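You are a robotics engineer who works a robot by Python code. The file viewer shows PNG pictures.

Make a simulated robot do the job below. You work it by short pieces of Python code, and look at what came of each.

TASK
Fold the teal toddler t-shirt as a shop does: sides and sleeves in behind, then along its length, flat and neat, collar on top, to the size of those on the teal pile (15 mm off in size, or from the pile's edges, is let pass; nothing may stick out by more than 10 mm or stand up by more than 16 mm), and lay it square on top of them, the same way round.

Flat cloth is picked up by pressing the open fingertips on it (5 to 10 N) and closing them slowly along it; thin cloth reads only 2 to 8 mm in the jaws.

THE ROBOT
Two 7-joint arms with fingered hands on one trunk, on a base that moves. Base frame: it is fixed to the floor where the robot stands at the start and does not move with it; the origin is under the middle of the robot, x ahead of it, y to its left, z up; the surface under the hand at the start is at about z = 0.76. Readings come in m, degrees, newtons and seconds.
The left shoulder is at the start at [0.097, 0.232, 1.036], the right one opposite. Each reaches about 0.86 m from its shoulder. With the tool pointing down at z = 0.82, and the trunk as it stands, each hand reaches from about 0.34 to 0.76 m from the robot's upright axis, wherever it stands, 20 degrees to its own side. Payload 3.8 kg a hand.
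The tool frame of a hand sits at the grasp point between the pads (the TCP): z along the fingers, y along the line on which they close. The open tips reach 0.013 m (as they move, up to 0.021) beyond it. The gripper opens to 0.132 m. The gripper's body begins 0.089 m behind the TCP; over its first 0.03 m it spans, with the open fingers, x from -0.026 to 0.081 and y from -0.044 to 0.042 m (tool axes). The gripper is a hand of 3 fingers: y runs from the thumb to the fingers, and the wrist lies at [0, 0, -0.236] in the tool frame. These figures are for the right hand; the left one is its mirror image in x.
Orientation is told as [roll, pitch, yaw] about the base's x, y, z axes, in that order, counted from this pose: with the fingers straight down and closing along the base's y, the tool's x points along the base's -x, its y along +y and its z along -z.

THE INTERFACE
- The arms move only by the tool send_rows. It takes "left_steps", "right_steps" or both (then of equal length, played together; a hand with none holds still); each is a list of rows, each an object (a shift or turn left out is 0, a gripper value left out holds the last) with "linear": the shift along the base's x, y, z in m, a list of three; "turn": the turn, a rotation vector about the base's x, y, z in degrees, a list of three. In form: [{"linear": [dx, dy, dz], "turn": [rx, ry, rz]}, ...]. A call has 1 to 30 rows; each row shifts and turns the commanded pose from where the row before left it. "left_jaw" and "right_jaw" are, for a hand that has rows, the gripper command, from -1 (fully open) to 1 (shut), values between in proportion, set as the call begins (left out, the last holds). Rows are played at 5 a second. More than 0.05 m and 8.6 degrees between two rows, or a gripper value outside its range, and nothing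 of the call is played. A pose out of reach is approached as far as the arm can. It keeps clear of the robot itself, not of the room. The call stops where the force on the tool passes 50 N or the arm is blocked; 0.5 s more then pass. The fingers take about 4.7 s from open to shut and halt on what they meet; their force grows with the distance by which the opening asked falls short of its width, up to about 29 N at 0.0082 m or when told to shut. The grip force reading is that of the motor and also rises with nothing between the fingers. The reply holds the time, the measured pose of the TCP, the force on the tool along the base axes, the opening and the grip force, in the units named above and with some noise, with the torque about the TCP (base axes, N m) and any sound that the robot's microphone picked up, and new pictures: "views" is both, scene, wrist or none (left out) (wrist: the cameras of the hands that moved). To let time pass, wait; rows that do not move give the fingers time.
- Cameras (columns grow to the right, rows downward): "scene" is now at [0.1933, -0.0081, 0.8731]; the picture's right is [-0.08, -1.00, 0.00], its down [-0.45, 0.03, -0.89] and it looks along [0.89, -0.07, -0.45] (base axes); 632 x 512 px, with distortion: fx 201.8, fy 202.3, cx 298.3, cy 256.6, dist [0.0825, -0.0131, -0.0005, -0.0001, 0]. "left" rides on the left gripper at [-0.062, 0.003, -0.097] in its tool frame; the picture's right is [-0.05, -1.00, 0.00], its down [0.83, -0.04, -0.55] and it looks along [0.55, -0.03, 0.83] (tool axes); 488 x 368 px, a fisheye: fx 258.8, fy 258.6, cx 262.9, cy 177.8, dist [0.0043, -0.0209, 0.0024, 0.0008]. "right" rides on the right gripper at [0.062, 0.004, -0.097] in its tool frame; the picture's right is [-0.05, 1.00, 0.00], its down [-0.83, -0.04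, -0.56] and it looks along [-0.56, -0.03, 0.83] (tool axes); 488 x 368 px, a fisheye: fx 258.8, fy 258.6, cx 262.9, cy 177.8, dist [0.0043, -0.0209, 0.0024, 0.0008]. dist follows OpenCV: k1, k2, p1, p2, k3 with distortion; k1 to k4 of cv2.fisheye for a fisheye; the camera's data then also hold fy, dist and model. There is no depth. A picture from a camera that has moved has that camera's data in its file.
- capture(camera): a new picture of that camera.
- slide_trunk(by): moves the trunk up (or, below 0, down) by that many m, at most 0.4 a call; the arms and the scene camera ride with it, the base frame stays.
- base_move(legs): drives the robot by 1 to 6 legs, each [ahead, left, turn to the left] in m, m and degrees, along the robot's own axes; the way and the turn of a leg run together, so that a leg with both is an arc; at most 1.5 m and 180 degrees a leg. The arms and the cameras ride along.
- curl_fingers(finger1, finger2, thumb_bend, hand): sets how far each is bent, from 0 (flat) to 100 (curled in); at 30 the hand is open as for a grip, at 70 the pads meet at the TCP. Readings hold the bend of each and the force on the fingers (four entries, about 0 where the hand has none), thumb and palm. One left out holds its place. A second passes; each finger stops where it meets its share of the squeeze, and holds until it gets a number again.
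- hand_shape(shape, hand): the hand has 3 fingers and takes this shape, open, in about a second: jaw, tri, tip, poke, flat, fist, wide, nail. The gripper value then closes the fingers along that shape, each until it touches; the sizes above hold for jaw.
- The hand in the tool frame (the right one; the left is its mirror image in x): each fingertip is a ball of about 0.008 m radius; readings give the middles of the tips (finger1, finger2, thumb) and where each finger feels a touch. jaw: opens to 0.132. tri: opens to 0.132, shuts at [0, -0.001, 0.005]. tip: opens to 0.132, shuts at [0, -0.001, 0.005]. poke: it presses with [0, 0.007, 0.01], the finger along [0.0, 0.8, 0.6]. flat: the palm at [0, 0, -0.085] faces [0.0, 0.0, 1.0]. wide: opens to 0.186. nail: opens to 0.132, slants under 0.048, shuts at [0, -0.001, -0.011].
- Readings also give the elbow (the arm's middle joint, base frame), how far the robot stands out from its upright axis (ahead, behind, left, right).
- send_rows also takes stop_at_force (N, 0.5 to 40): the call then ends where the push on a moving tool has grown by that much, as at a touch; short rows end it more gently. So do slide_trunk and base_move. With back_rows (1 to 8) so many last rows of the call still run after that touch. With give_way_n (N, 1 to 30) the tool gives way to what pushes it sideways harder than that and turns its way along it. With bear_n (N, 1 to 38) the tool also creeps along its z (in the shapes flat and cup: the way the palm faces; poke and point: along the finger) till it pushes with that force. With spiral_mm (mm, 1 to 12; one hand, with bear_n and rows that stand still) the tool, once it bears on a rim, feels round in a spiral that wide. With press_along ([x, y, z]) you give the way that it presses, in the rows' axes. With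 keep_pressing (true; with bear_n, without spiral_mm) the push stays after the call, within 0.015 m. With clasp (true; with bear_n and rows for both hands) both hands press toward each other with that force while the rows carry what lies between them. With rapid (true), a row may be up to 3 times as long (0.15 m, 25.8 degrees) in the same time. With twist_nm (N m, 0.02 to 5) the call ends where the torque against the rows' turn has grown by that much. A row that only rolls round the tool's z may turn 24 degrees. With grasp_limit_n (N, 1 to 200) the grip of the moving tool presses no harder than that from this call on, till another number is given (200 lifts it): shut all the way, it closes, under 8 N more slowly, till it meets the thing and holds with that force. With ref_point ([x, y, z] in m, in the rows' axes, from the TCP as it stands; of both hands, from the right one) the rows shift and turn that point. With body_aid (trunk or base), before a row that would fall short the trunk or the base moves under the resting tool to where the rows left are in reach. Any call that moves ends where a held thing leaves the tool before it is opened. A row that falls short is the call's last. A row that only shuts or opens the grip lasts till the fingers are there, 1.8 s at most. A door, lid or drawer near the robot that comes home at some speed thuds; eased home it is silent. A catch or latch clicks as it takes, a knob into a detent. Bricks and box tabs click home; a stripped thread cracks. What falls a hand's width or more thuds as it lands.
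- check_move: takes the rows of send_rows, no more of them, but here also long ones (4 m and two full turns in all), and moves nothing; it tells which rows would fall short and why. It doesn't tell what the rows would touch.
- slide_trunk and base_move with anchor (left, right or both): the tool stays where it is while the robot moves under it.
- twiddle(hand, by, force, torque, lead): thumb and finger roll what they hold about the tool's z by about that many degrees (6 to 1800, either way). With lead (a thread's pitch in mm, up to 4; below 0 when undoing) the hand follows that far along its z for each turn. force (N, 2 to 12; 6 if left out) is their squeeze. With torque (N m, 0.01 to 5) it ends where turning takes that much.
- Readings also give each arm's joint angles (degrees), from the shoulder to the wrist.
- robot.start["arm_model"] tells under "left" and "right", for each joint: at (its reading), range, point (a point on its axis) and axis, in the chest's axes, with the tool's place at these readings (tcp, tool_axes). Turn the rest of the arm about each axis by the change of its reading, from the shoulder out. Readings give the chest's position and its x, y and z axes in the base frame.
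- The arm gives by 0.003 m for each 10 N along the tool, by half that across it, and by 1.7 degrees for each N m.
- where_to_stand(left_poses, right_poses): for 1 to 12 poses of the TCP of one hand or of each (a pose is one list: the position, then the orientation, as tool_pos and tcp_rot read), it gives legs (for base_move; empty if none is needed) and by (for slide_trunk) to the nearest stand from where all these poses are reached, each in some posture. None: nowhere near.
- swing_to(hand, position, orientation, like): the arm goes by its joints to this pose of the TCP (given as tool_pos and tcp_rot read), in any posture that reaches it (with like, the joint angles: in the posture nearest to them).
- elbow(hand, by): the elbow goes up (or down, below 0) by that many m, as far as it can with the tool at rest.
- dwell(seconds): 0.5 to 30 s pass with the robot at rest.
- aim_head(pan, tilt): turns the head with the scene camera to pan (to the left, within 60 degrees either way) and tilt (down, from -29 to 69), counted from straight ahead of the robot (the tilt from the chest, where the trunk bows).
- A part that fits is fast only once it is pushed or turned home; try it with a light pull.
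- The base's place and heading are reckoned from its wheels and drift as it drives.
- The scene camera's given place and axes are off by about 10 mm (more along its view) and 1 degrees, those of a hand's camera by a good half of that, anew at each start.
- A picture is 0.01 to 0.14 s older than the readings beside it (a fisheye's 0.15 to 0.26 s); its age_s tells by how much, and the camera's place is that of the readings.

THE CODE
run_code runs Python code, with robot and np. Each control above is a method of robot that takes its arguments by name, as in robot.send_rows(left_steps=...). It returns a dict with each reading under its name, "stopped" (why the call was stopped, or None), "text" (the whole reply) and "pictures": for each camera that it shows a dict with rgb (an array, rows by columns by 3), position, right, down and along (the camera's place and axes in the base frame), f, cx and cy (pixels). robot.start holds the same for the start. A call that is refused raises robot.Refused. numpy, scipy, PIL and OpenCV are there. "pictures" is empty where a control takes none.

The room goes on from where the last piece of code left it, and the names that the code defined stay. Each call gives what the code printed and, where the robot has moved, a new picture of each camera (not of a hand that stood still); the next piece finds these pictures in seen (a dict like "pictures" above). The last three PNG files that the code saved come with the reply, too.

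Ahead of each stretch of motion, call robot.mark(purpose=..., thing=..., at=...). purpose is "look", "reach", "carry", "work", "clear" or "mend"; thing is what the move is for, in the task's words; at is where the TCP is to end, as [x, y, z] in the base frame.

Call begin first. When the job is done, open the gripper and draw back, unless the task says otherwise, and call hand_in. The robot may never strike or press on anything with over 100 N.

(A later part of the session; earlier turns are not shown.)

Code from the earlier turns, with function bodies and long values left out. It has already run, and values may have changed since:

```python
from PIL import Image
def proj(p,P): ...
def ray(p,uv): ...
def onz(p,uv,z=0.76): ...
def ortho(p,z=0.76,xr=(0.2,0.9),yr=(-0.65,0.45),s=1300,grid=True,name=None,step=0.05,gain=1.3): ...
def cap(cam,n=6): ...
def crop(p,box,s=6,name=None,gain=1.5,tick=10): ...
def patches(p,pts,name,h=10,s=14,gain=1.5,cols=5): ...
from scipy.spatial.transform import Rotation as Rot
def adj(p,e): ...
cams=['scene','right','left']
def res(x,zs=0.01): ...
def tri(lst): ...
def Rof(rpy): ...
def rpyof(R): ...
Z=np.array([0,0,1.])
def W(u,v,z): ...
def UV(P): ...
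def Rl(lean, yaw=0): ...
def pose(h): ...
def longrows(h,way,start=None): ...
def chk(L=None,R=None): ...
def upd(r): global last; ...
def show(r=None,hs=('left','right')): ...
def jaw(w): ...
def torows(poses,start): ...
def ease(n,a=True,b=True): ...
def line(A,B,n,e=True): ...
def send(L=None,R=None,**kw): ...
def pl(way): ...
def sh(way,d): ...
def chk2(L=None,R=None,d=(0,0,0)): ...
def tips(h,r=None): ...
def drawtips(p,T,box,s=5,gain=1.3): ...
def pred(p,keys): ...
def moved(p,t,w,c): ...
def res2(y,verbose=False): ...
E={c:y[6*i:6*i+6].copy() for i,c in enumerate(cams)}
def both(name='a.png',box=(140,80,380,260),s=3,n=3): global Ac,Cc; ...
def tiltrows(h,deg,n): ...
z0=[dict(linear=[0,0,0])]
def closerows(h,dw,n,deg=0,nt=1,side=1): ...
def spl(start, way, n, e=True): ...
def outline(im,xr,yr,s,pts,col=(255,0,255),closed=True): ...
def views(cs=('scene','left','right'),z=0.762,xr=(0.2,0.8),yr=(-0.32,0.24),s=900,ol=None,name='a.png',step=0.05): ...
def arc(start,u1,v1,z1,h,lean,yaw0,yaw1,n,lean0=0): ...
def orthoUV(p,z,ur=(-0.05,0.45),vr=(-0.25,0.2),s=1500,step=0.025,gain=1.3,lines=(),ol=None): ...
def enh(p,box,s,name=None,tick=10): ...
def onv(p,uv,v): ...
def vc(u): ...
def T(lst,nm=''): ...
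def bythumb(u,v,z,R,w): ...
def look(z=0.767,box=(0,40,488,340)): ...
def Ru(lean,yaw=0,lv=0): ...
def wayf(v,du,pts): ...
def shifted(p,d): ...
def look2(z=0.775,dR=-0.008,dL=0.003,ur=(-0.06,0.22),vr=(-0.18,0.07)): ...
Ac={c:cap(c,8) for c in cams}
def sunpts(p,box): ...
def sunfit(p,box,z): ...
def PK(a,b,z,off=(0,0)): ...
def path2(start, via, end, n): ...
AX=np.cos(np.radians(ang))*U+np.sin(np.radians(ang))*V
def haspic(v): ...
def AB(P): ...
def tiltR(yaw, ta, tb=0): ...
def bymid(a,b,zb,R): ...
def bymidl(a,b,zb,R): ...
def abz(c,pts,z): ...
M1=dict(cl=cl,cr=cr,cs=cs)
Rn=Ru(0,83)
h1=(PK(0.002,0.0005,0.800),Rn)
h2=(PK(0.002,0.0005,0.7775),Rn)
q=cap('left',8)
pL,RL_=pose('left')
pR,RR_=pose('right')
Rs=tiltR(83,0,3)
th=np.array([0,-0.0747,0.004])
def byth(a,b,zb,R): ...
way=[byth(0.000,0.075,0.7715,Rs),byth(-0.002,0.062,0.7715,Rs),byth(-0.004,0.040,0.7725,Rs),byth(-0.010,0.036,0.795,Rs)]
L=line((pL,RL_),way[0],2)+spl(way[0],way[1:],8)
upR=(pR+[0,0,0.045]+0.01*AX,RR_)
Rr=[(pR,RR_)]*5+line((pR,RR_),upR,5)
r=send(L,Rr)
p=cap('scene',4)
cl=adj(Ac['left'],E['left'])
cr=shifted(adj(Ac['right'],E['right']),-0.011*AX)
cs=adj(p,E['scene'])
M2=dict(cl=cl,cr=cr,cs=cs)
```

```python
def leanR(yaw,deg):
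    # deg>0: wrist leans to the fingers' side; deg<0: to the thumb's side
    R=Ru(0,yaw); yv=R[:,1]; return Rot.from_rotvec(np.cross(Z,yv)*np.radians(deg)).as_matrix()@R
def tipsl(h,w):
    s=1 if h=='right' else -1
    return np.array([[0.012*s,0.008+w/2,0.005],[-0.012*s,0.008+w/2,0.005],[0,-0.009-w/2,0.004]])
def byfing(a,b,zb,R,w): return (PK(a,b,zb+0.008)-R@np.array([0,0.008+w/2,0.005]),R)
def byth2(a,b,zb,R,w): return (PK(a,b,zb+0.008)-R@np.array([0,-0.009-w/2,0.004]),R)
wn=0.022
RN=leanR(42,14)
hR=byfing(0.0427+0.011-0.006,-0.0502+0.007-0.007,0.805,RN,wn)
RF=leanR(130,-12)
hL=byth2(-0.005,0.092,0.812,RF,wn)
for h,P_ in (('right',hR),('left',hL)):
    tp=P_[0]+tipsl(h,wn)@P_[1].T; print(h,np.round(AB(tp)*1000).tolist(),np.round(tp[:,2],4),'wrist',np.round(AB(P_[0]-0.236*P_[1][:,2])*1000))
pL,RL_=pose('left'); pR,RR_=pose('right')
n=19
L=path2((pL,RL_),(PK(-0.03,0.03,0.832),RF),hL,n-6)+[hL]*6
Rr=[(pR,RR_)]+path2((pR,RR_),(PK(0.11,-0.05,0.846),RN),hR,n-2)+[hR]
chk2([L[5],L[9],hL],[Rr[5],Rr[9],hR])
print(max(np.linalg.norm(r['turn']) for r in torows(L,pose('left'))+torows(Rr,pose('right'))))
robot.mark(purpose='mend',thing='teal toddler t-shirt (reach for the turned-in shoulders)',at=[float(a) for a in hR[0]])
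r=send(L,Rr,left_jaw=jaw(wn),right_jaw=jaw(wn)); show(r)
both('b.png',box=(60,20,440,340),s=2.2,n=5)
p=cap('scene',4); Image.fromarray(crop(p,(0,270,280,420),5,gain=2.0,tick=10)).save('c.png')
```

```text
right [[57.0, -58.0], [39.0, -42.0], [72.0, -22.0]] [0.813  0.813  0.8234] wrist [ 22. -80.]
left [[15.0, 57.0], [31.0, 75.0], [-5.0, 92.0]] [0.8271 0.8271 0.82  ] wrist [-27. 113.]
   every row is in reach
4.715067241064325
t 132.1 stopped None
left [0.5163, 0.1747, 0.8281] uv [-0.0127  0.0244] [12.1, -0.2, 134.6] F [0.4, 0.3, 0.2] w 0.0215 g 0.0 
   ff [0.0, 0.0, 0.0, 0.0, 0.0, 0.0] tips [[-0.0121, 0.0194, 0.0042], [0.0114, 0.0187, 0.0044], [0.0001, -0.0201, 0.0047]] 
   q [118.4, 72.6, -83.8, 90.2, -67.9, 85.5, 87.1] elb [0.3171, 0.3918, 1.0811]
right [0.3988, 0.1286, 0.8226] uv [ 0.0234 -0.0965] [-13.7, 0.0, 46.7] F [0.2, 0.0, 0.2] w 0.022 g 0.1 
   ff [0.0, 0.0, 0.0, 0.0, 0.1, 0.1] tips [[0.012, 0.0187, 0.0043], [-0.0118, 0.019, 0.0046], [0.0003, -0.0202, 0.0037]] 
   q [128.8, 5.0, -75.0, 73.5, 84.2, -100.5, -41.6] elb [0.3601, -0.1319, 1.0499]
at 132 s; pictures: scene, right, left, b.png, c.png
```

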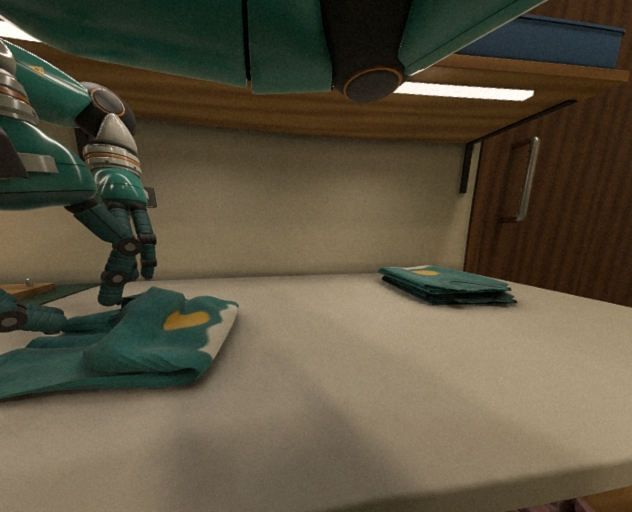

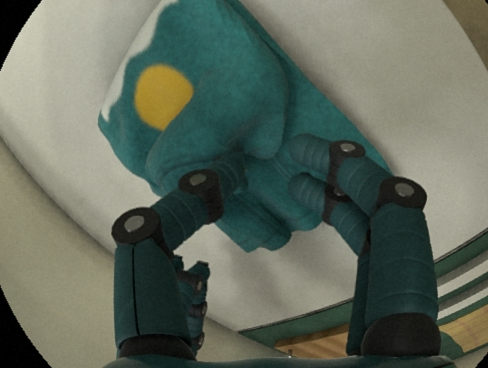

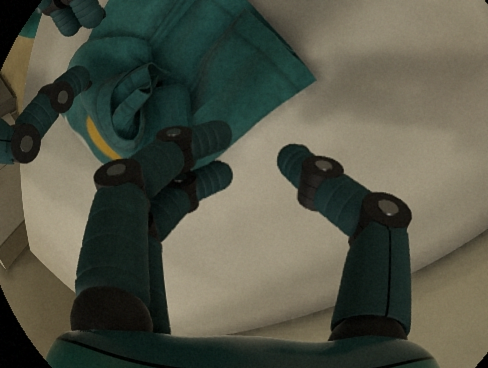

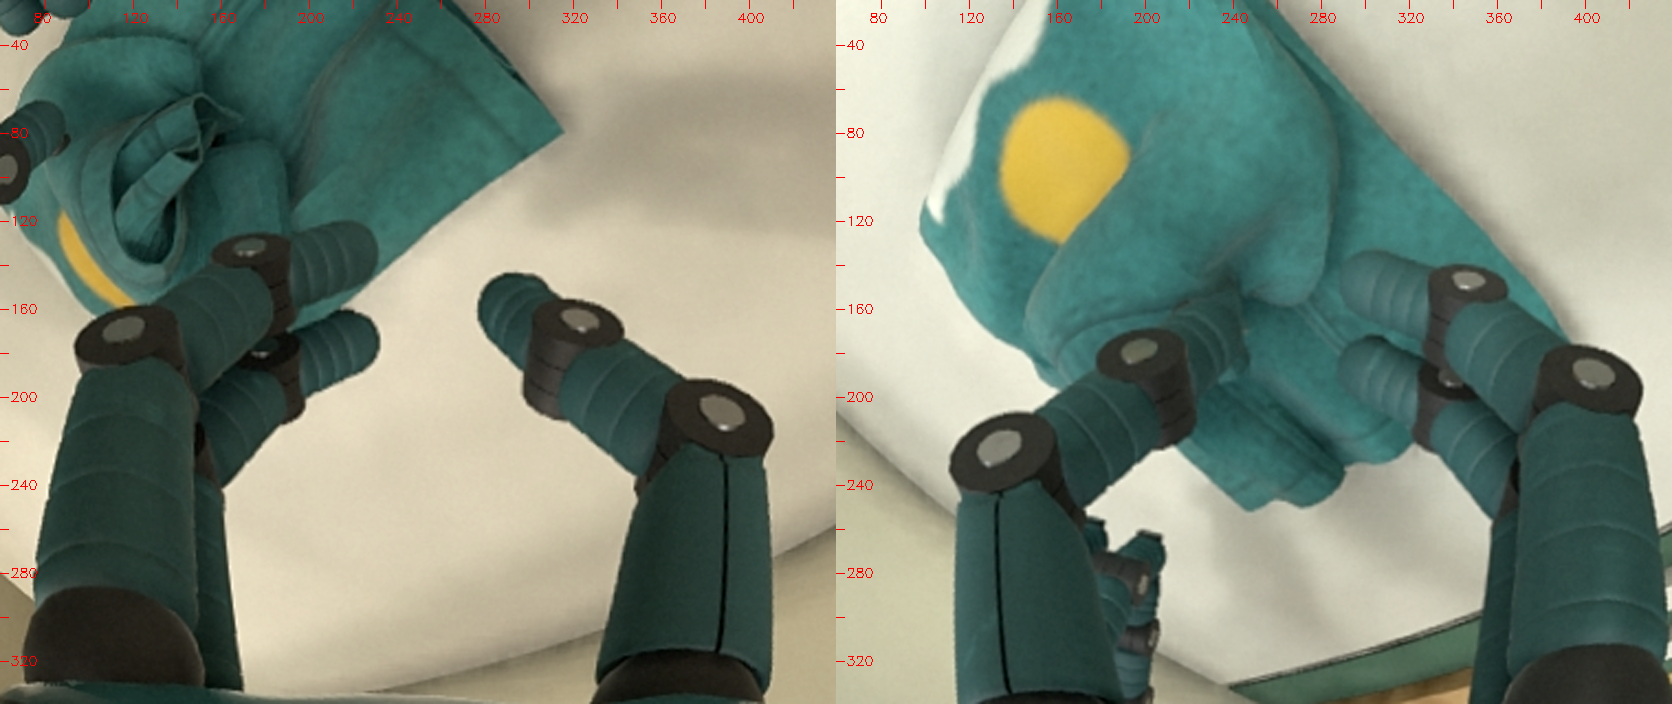

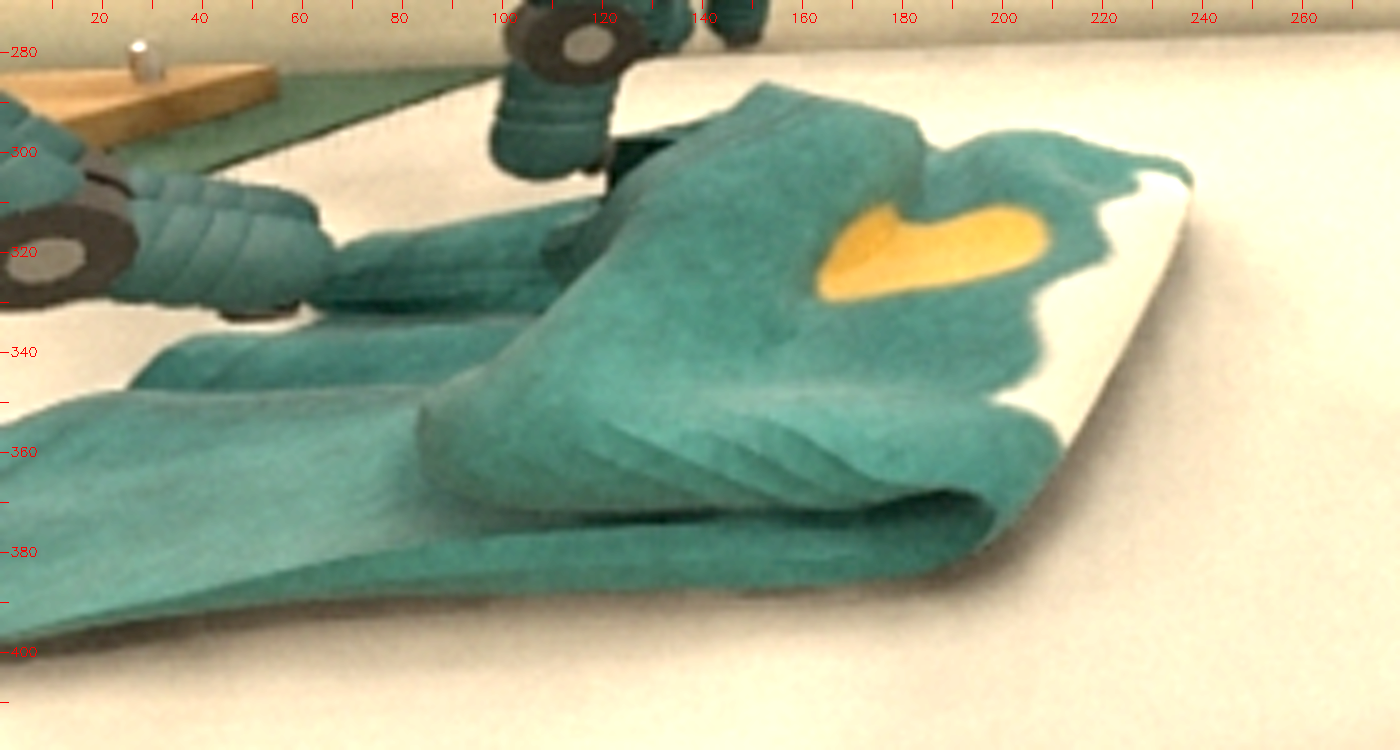

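```python
cl=adj(Ac['left'],E['left']); cr=adj(Ac['right'],E['right']); cs=adj(p,E['scene'])
M3=dict(cl=cl,cr=cr,cs=cs)
Image.fromarray(crop(cap('right',10),(190,30,360,200),7,gain=1.6,tick=10)).save('a.png')
Image.fromarray(crop(cap('left',10),(60,10,260,170),7,gain=2.2,tick=10)).save('b.png')
for z in (0.772,0.778):
    print(z,'near lobe',abz(cr,[(270,52),(283,78),(286,105),(283,135),(277,152),(268,159),(250,152)],z))
print('near edge of bottom',abz(cr,[(250,22),(300,75),(350,128),(390,172)],0.765))
print('hem far corner',abz(cr,[(247,251)],0.762),abz(cl,[(316,80)],0.762))
print(np.round(AB(tips('right'))*1000).tolist(),tips('right')[:,2])
for nm,a,b,c in [('near corner',(275,197),(148,40),(270,158)),('far corner',(332,203),(183,85),None),('near tip',(312,207),(168,72),None)]:
    X,e=tri([(M2['cl'],a),(cl,b)]); print(nm,np.round(AB(X)*1000),X[2],e)
```

```text
0.772 near lobe [[103.0, -66.0], [86.0, -61.0], [72.0, -51.0], [57.0, -36.0], [50.0, -24.0], [50.0, -15.0], [62.0, -8.0]]
0.778 near lobe [[103.0, -68.0], [86.0, -63.0], [73.0, -53.0], [59.0, -38.0], [52.0, -27.0], [52.0, -18.0], [63.0, -12.0]]
near edge of bottom [[126.0, -69.0], [80.0, -69.0], [33.0, -73.0], [-13.0, -78.0]]
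hem far corner [[-21.0, 85.0]] [[-33.0, 74.0]]
[[56.0, -57.0], [38.0, -42.0], [72.0, -21.0]] [0.81399347 0.81363095 0.8237894 ]
near corner [ 32. -23.] 0.7807 [array([ 0.2, -0.5]), array([-0.5,  0.2])]
far corner [37. 19.] 0.7774 [array([ 0.2, -0.6]), array([-0.6,  0.2])]
near tip [39.  4.] 0.78 [array([ 0.8, -1.7]), array([-1.8,  0.7])]
at 132 s; pictures: a.png, b.png
```

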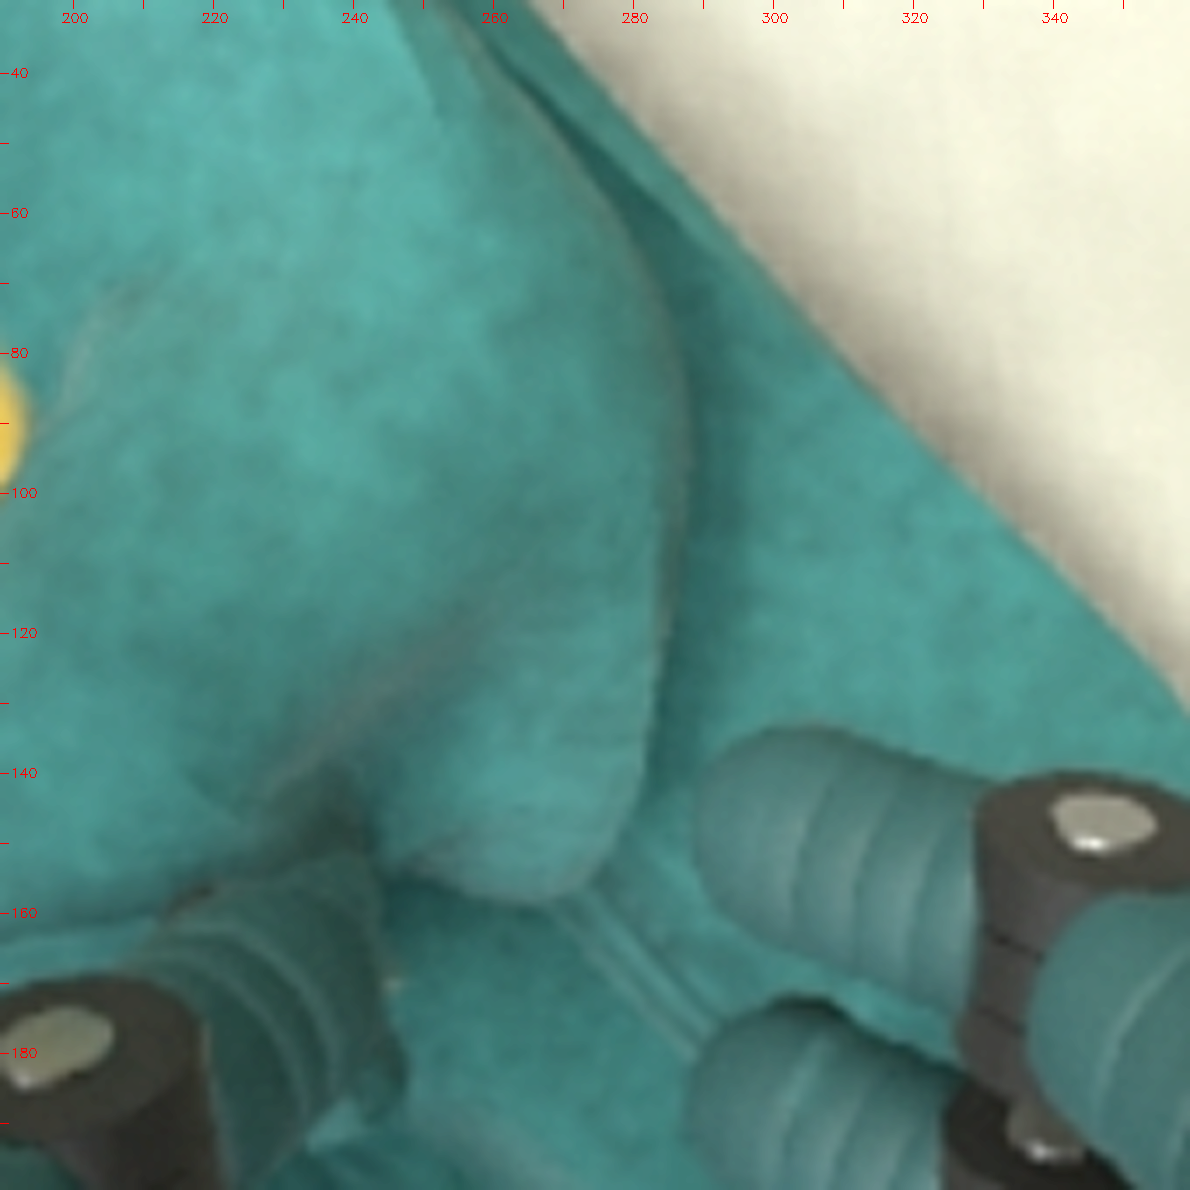

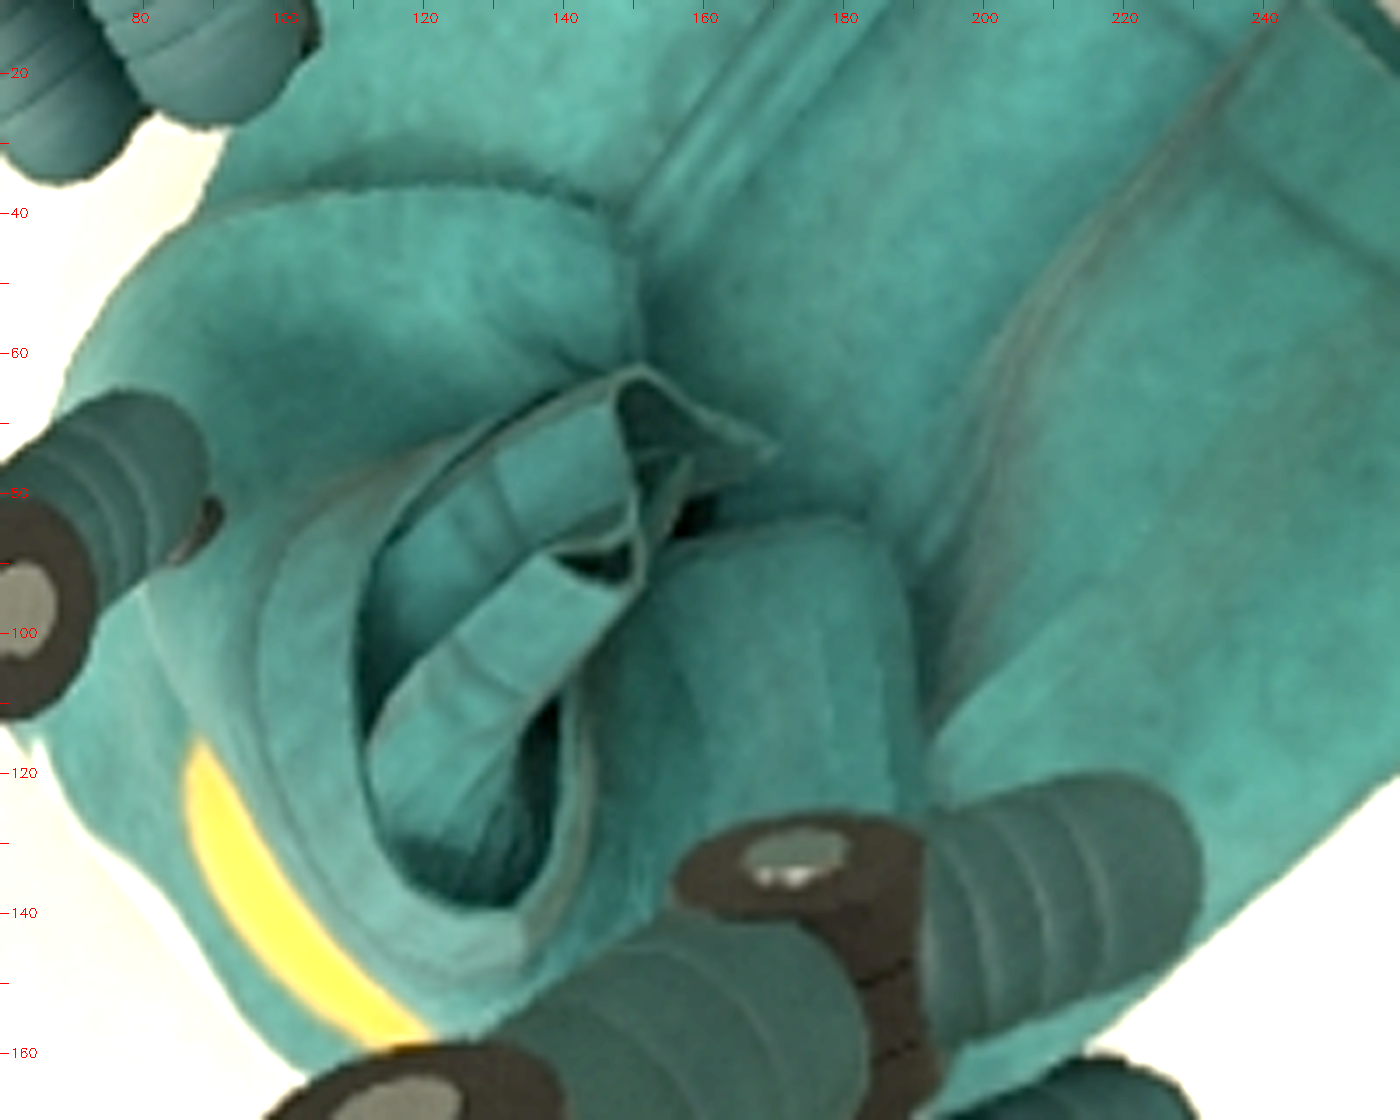

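```python
RN=leanR(37,11)
gR=byfing(0.0545,-0.0465,0.7670,RN,wn)
pR,RR_=pose('right')
via=byfing(0.051,-0.0495,0.783,RN,wn)
Rr=spl((pR,RR_),[via,gR],7)+[gR]
robot.mark(purpose='mend',thing='teal toddler t-shirt (pinch the near shoulder)',at=[float(a) for a in gR[0]])
r=send(None,Rr); show(r,('right',))
print(np.round(AB(tips('right'))*1000).tolist(),tips('right')[:,2])
Ac={c:cap(c,6) for c in cams}; p=Ac['scene']
Image.fromarray(crop(Ac['right'],(140,60,400,260),5,gain=1.6,tick=20)).save('a.png')
Image.fromarray(crop(Ac['left'],(40,0,260,170),6,gain=2.2,tick=20)).save('b.png')
Image.fromarray(crop(p,(0,270,280,420),5,gain=2.0,tick=10)).save('c.png')
```

```text
t 133.8 stopped None
right [0.4009, 0.1198, 0.7838] uv [ 0.0324 -0.0951] [-11.2, -0.3, 41.9] F [0.0, 0.1, 0.6] w 0.022 g 0.3 
   ff [0.1, 0.0, 0.0, 0.2, 0.1, 0.1] tips [[0.012, 0.0187, 0.0043], [-0.0118, 0.019, 0.0046], [0.0003, -0.0202, 0.0037]] 
   q [124.3, 6.5, -77.3, 75.2, 82.9, -96.5, -37.0] elb [0.3661, -0.1459, 1.0269]
[[63.0, -55.0], [46.0, -38.0], [82.0, -20.0]] [0.77588699 0.77565905 0.78409243]
at 134 s; pictures: scene, right, a.png, b.png, c.png
```

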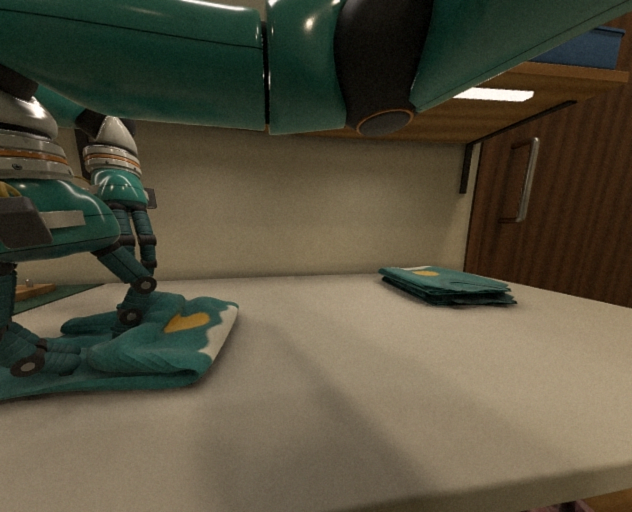

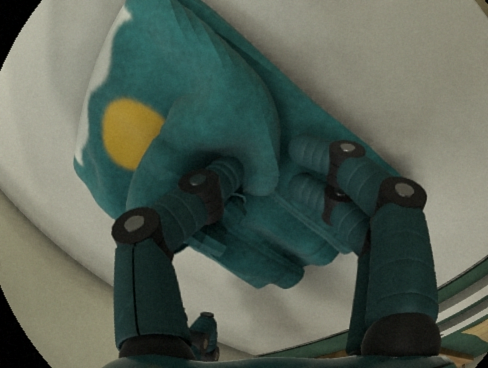

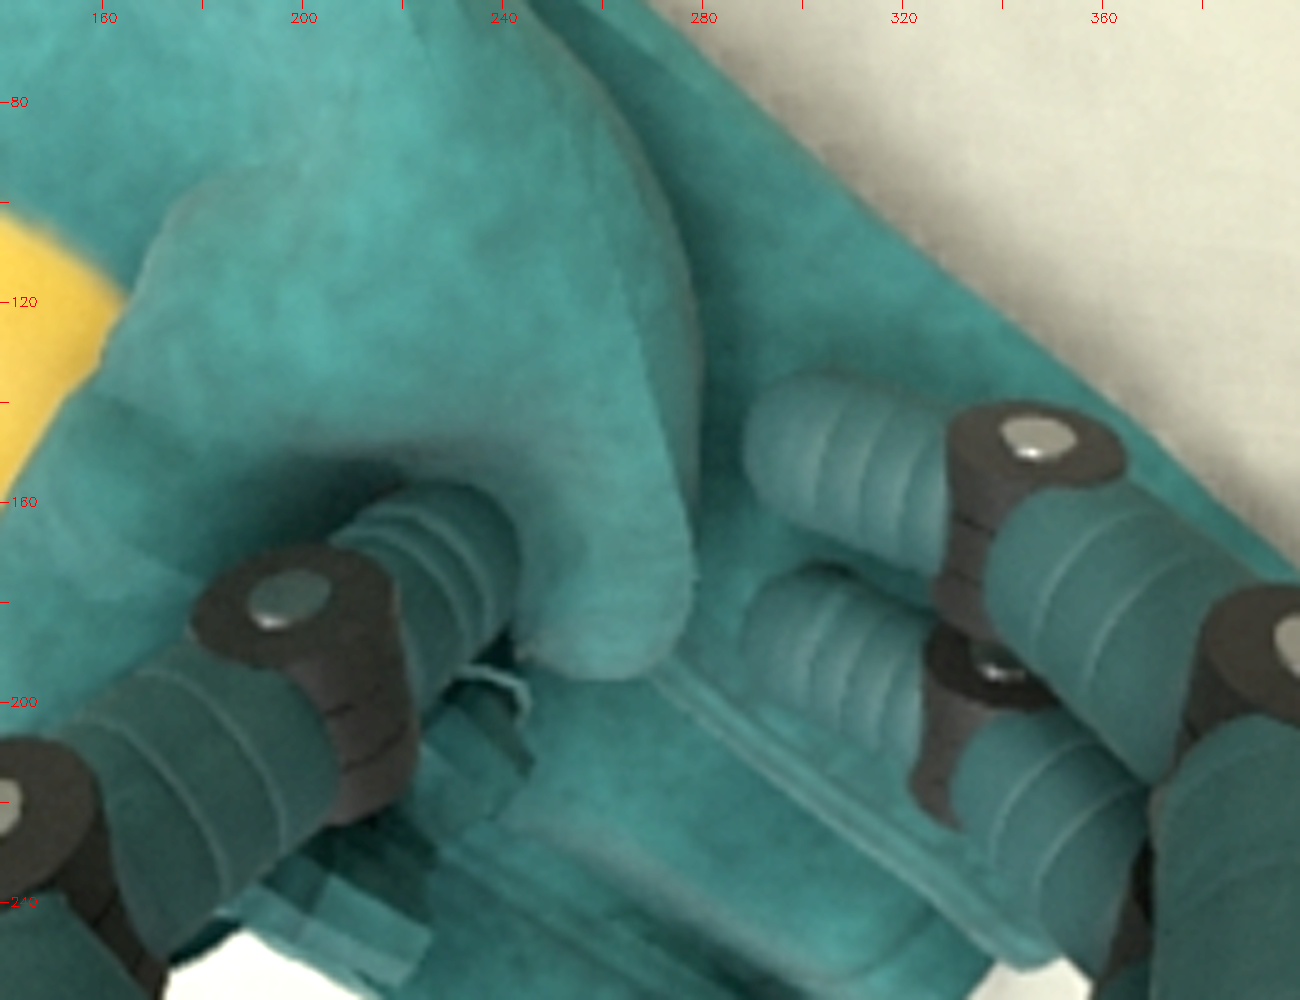

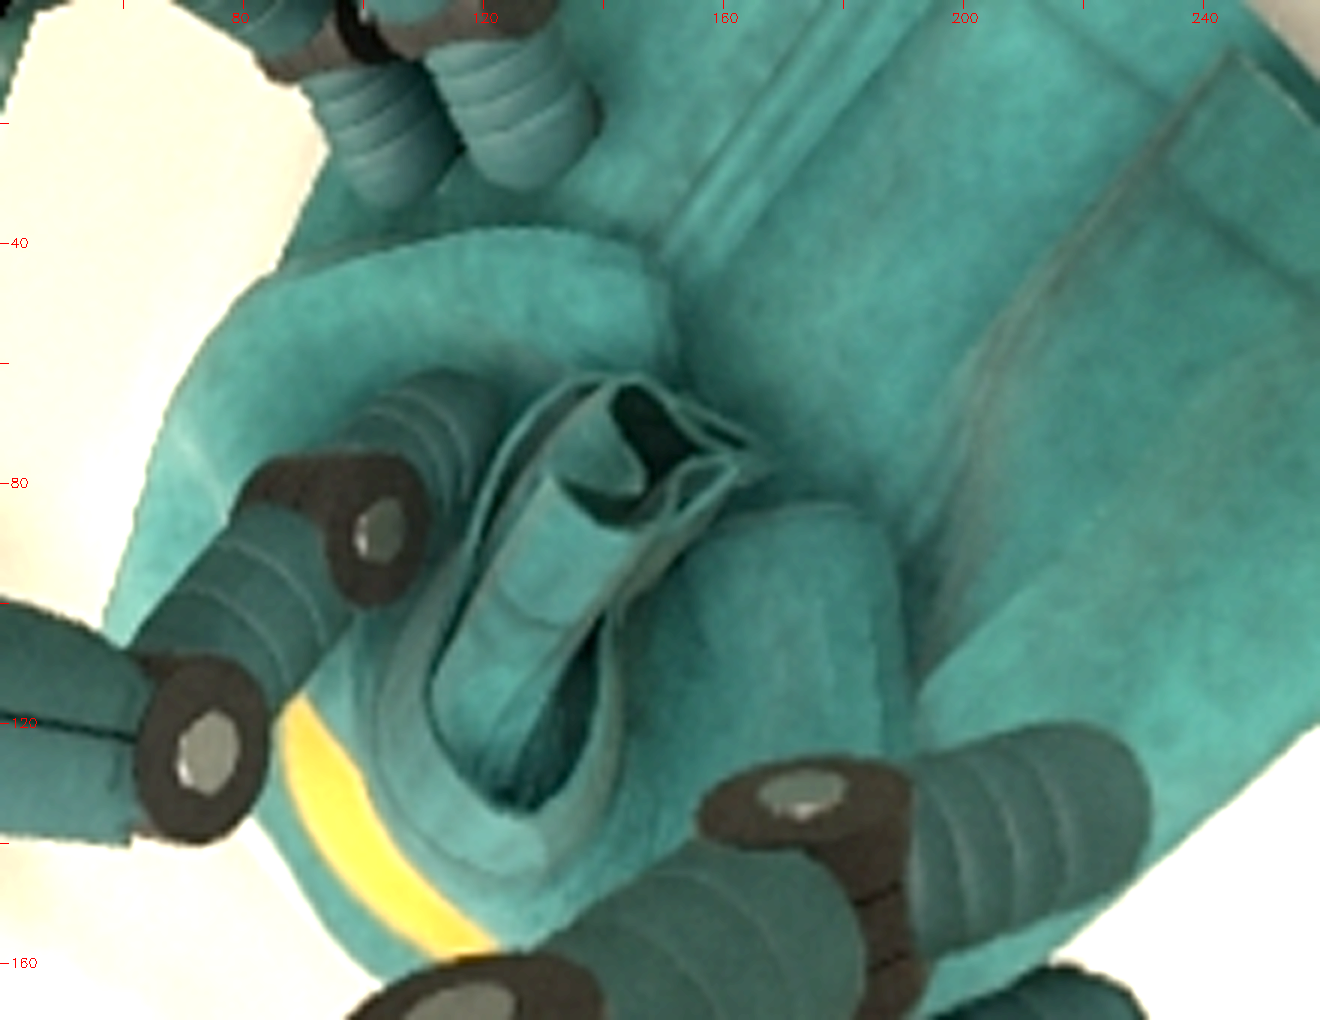

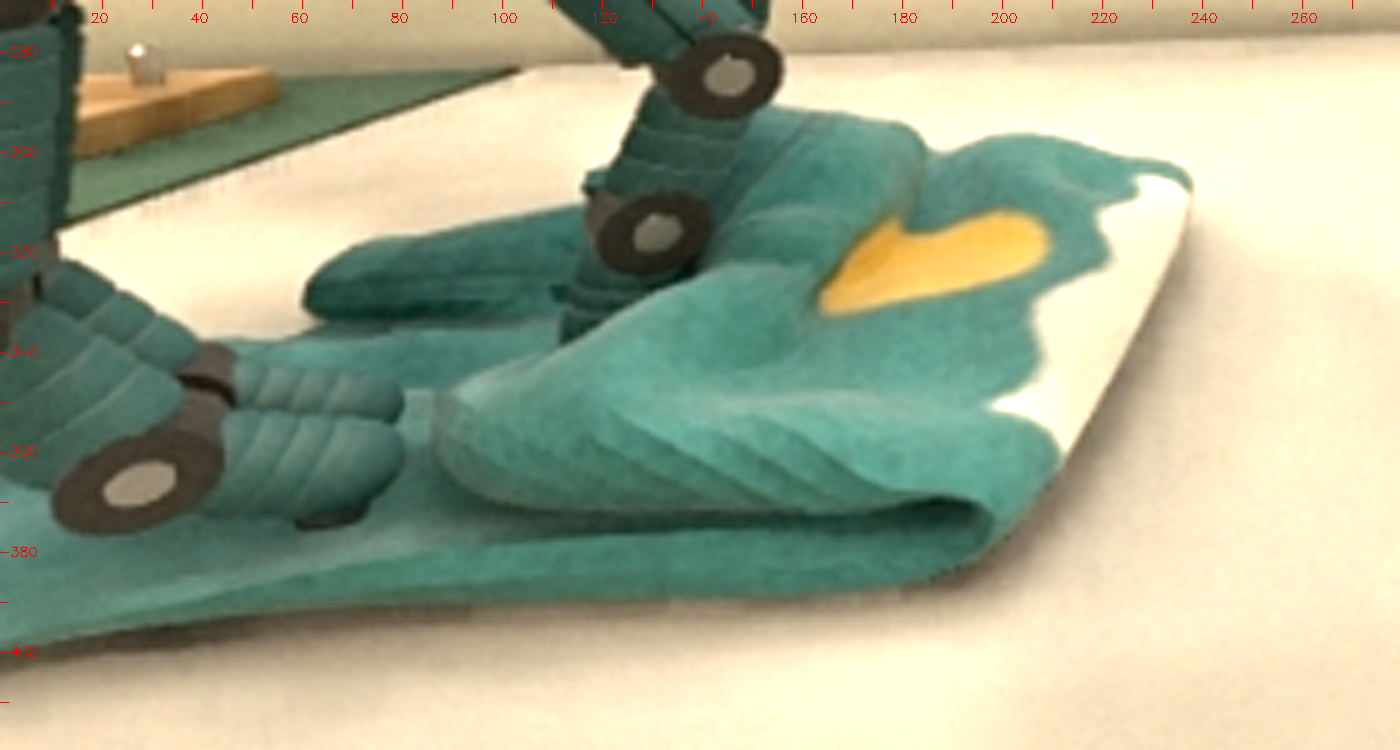

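```python
pR,RR_=pose('right'); yv=RR_[:,1].copy(); yv[2]=0; yv/=np.linalg.norm(yv)
rows=[dict(linear=[float(a) for a in (0.0008*yv+np.array([0,0,dz]))],turn=[0,0,0]) for dz in (-0.0012,-0.0006,0,0.001)]+z0*3
r=upd(robot.send_rows(right_steps=rows,right_jaw=1,grasp_limit_n=12)); show(r,('right',))
pR,RR_=pose('right')
t=(pR+[0,0,0.016]+0.008*yv,RR_)
robot.mark(purpose='mend',thing='teal toddler t-shirt (draw the near shoulder back out)',at=[float(a) for a in t[0]])
r=send(None,line((pR,RR_),t,4)); show(r,('right',))
Ac={c:cap(c,6) for c in cams}; p=Ac['scene']
Image.fromarray(crop(Ac['right'],(140,60,400,260),5,gain=1.6,tick=20)).save('a.png')
Image.fromarray(crop(Ac['left'],(40,0,260,170),6,gain=2.2,tick=20)).save('b.png')
Image.fromarray(crop(p,(0,270,280,420),5,gain=2.0,tick=10)).save('c.png')
```

```text
t 135.6 stopped None
right [0.3987, 0.1225, 0.783] uv [ 0.0295 -0.0971] [-11.2, -0.4, 41.9] F [0.2, -0.3, 0.9] w 0.0 g 11.8 
   ff [0.0, 0.0, 0.0, 0.0, 0.0, 0.0] tips [[0.0112, 0.0077, 0.0062], [-0.0122, 0.0059, 0.0062], [-0.0004, -0.0083, 0.0065]] 
   q [124.3, 6.0, -77.3, 74.9, 82.9, -96.5, -36.7] elb [0.365, -0.1427, 1.0269]
t 136.9 stopped None
right [0.3936, 0.128, 0.7992] uv [ 0.0236 -0.1017] [-11.2, -0.4, 41.8] F [0.2, 0.1, -0.3] w 0.0 g 12.5 
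   ff [0.0, 0.1, 0.0, 0.1, 0.0, 0.0] tips [[0.0112, 0.0077, 0.0062], [-0.012, 0.004, 0.0055], [-0.0001, -0.006, 0.005]] 
   q [125.8, 5.3, -75.9, 74.4, 83.9, -98.0, -36.4] elb [0.3629, -0.138, 1.0351]
at 137 s; pictures: scene, right, a.png, b.png, c.png
```

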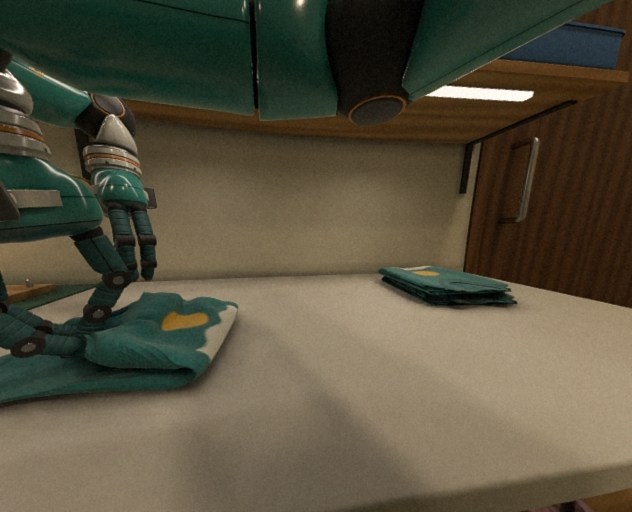

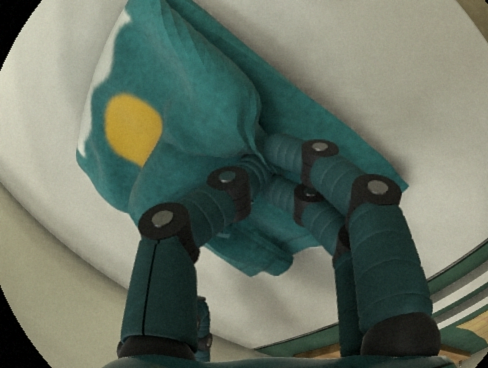

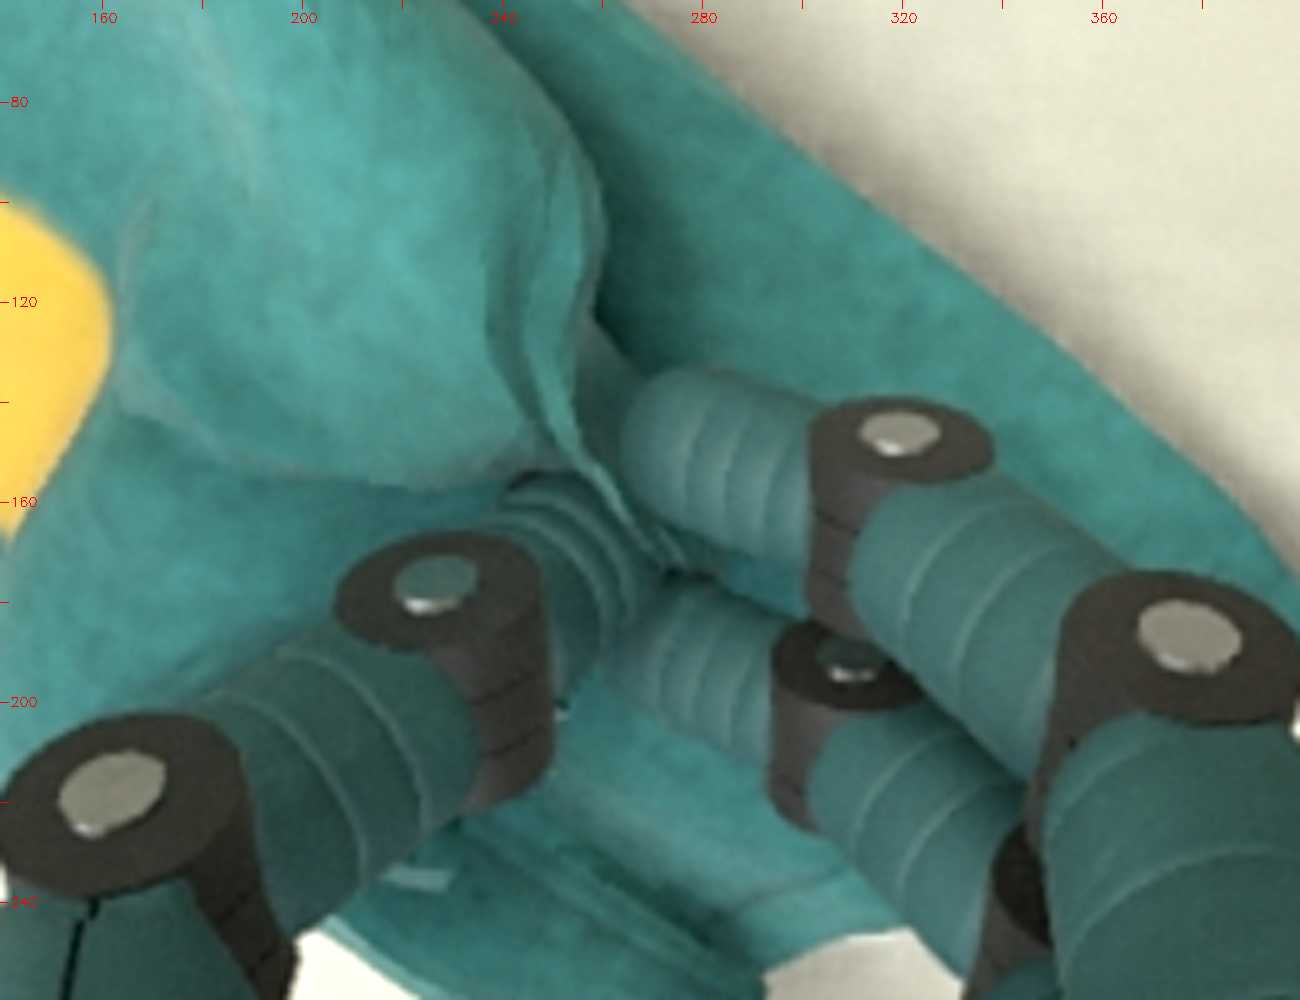

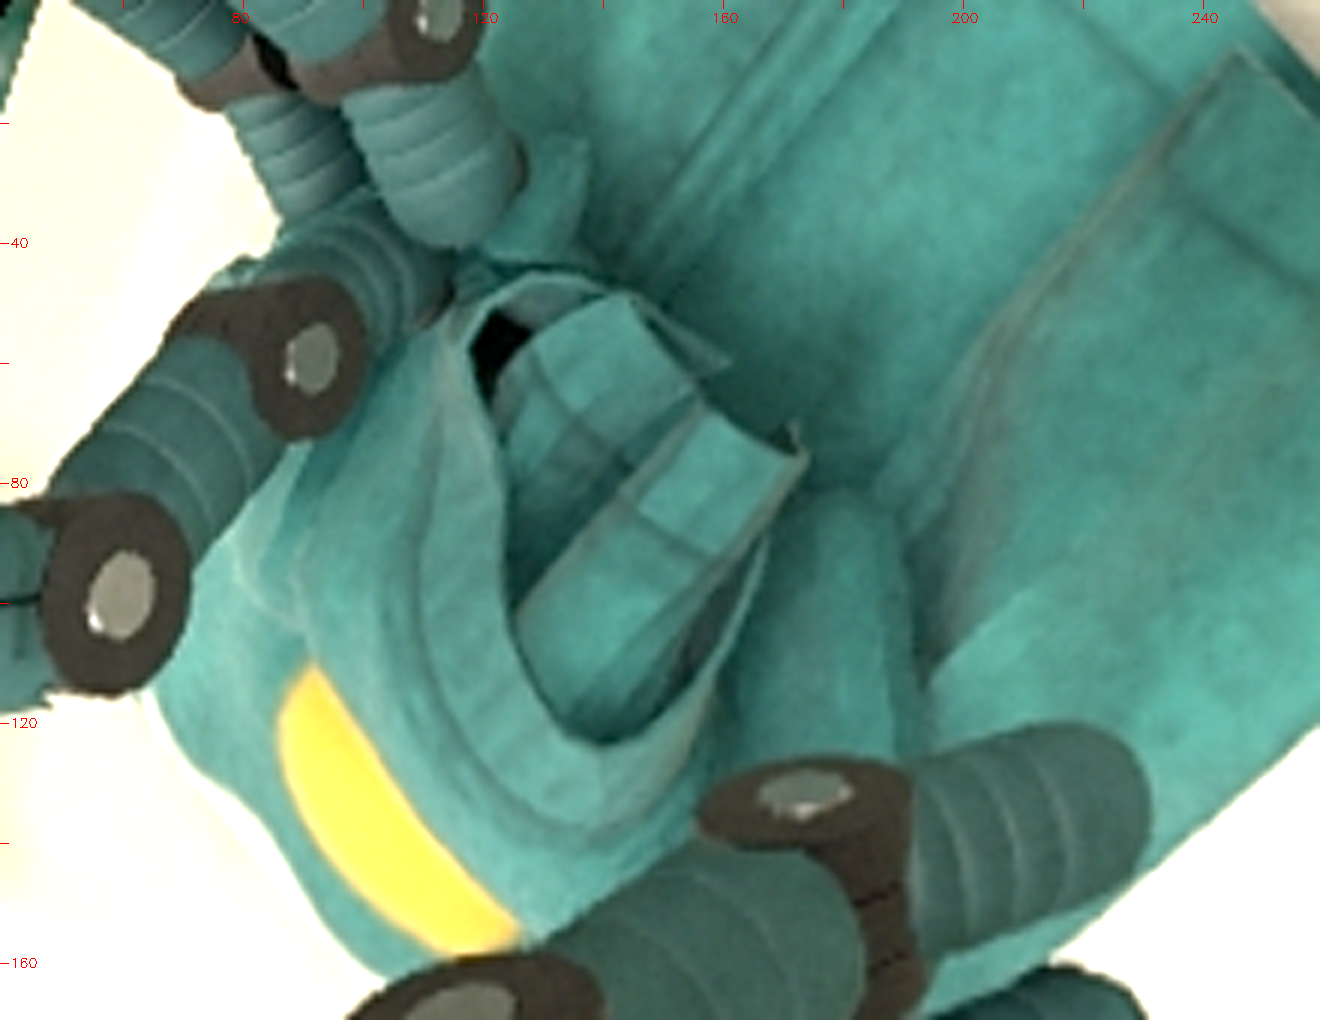

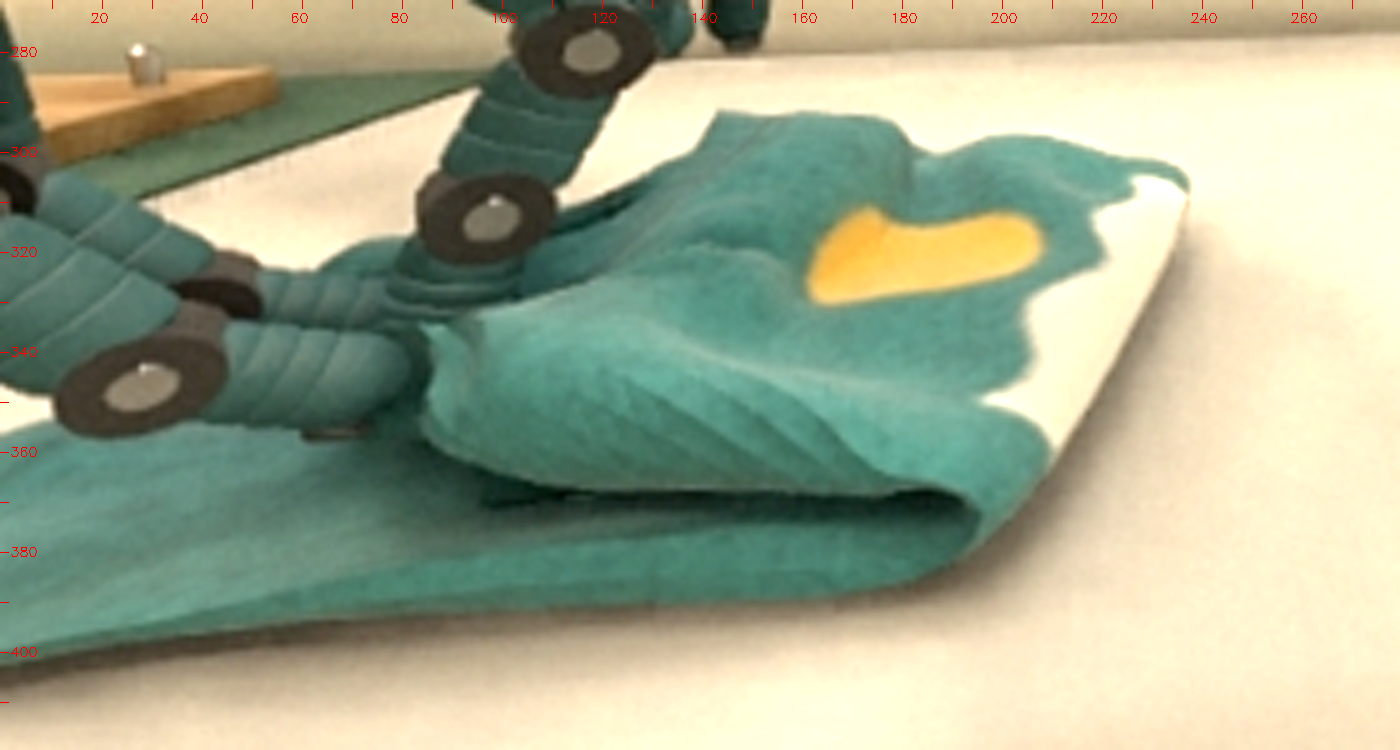

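```python
pR,RR_=pose('right'); print(np.round(AB(pR)*1000))
t=(PK(0.040,-0.072,0.800),leanR(80,10))
Rr=path2((pR,RR_),(PK(0.050,-0.060,0.805),t[1]),t,9)
chk2(None,[t])
r=send(None,Rr); show(r,('right',))
both('b.png',box=(60,0,440,320),s=2.2,n=5); p=Ac['scene']
Image.fromarray(crop(Ac['left'],(40,0,280,190),6,gain=2.2,tick=20)).save('a.png')
Image.fromarray(crop(p,(0,270,280,420),5,gain=2.0,tick=10)).save('c.png')
```

```text
[ 59. -42.]
   every row is in reach
t 139.3 stopped None
right [0.3643, 0.1487, 0.7994] uv [ 0.0005 -0.1292] [-9.8, 0.2, 85.0] F [-0.1, -0.1, -0.2] w 0.0 g 11.8 
   ff [0.0, 0.0, 0.0, 0.0, 0.0, 0.1] tips [[0.0112, 0.0077, 0.0062], [-0.0117, 0.0007, 0.003], [0.0004, -0.0051, 0.0046]] 
   q [126.2, 6.4, -76.2, 83.2, 82.1, -92.1, -71.5] elb [0.3651, -0.1431, 1.0381]
at 139 s; pictures: scene, right, b.png, a.png, c.png
```

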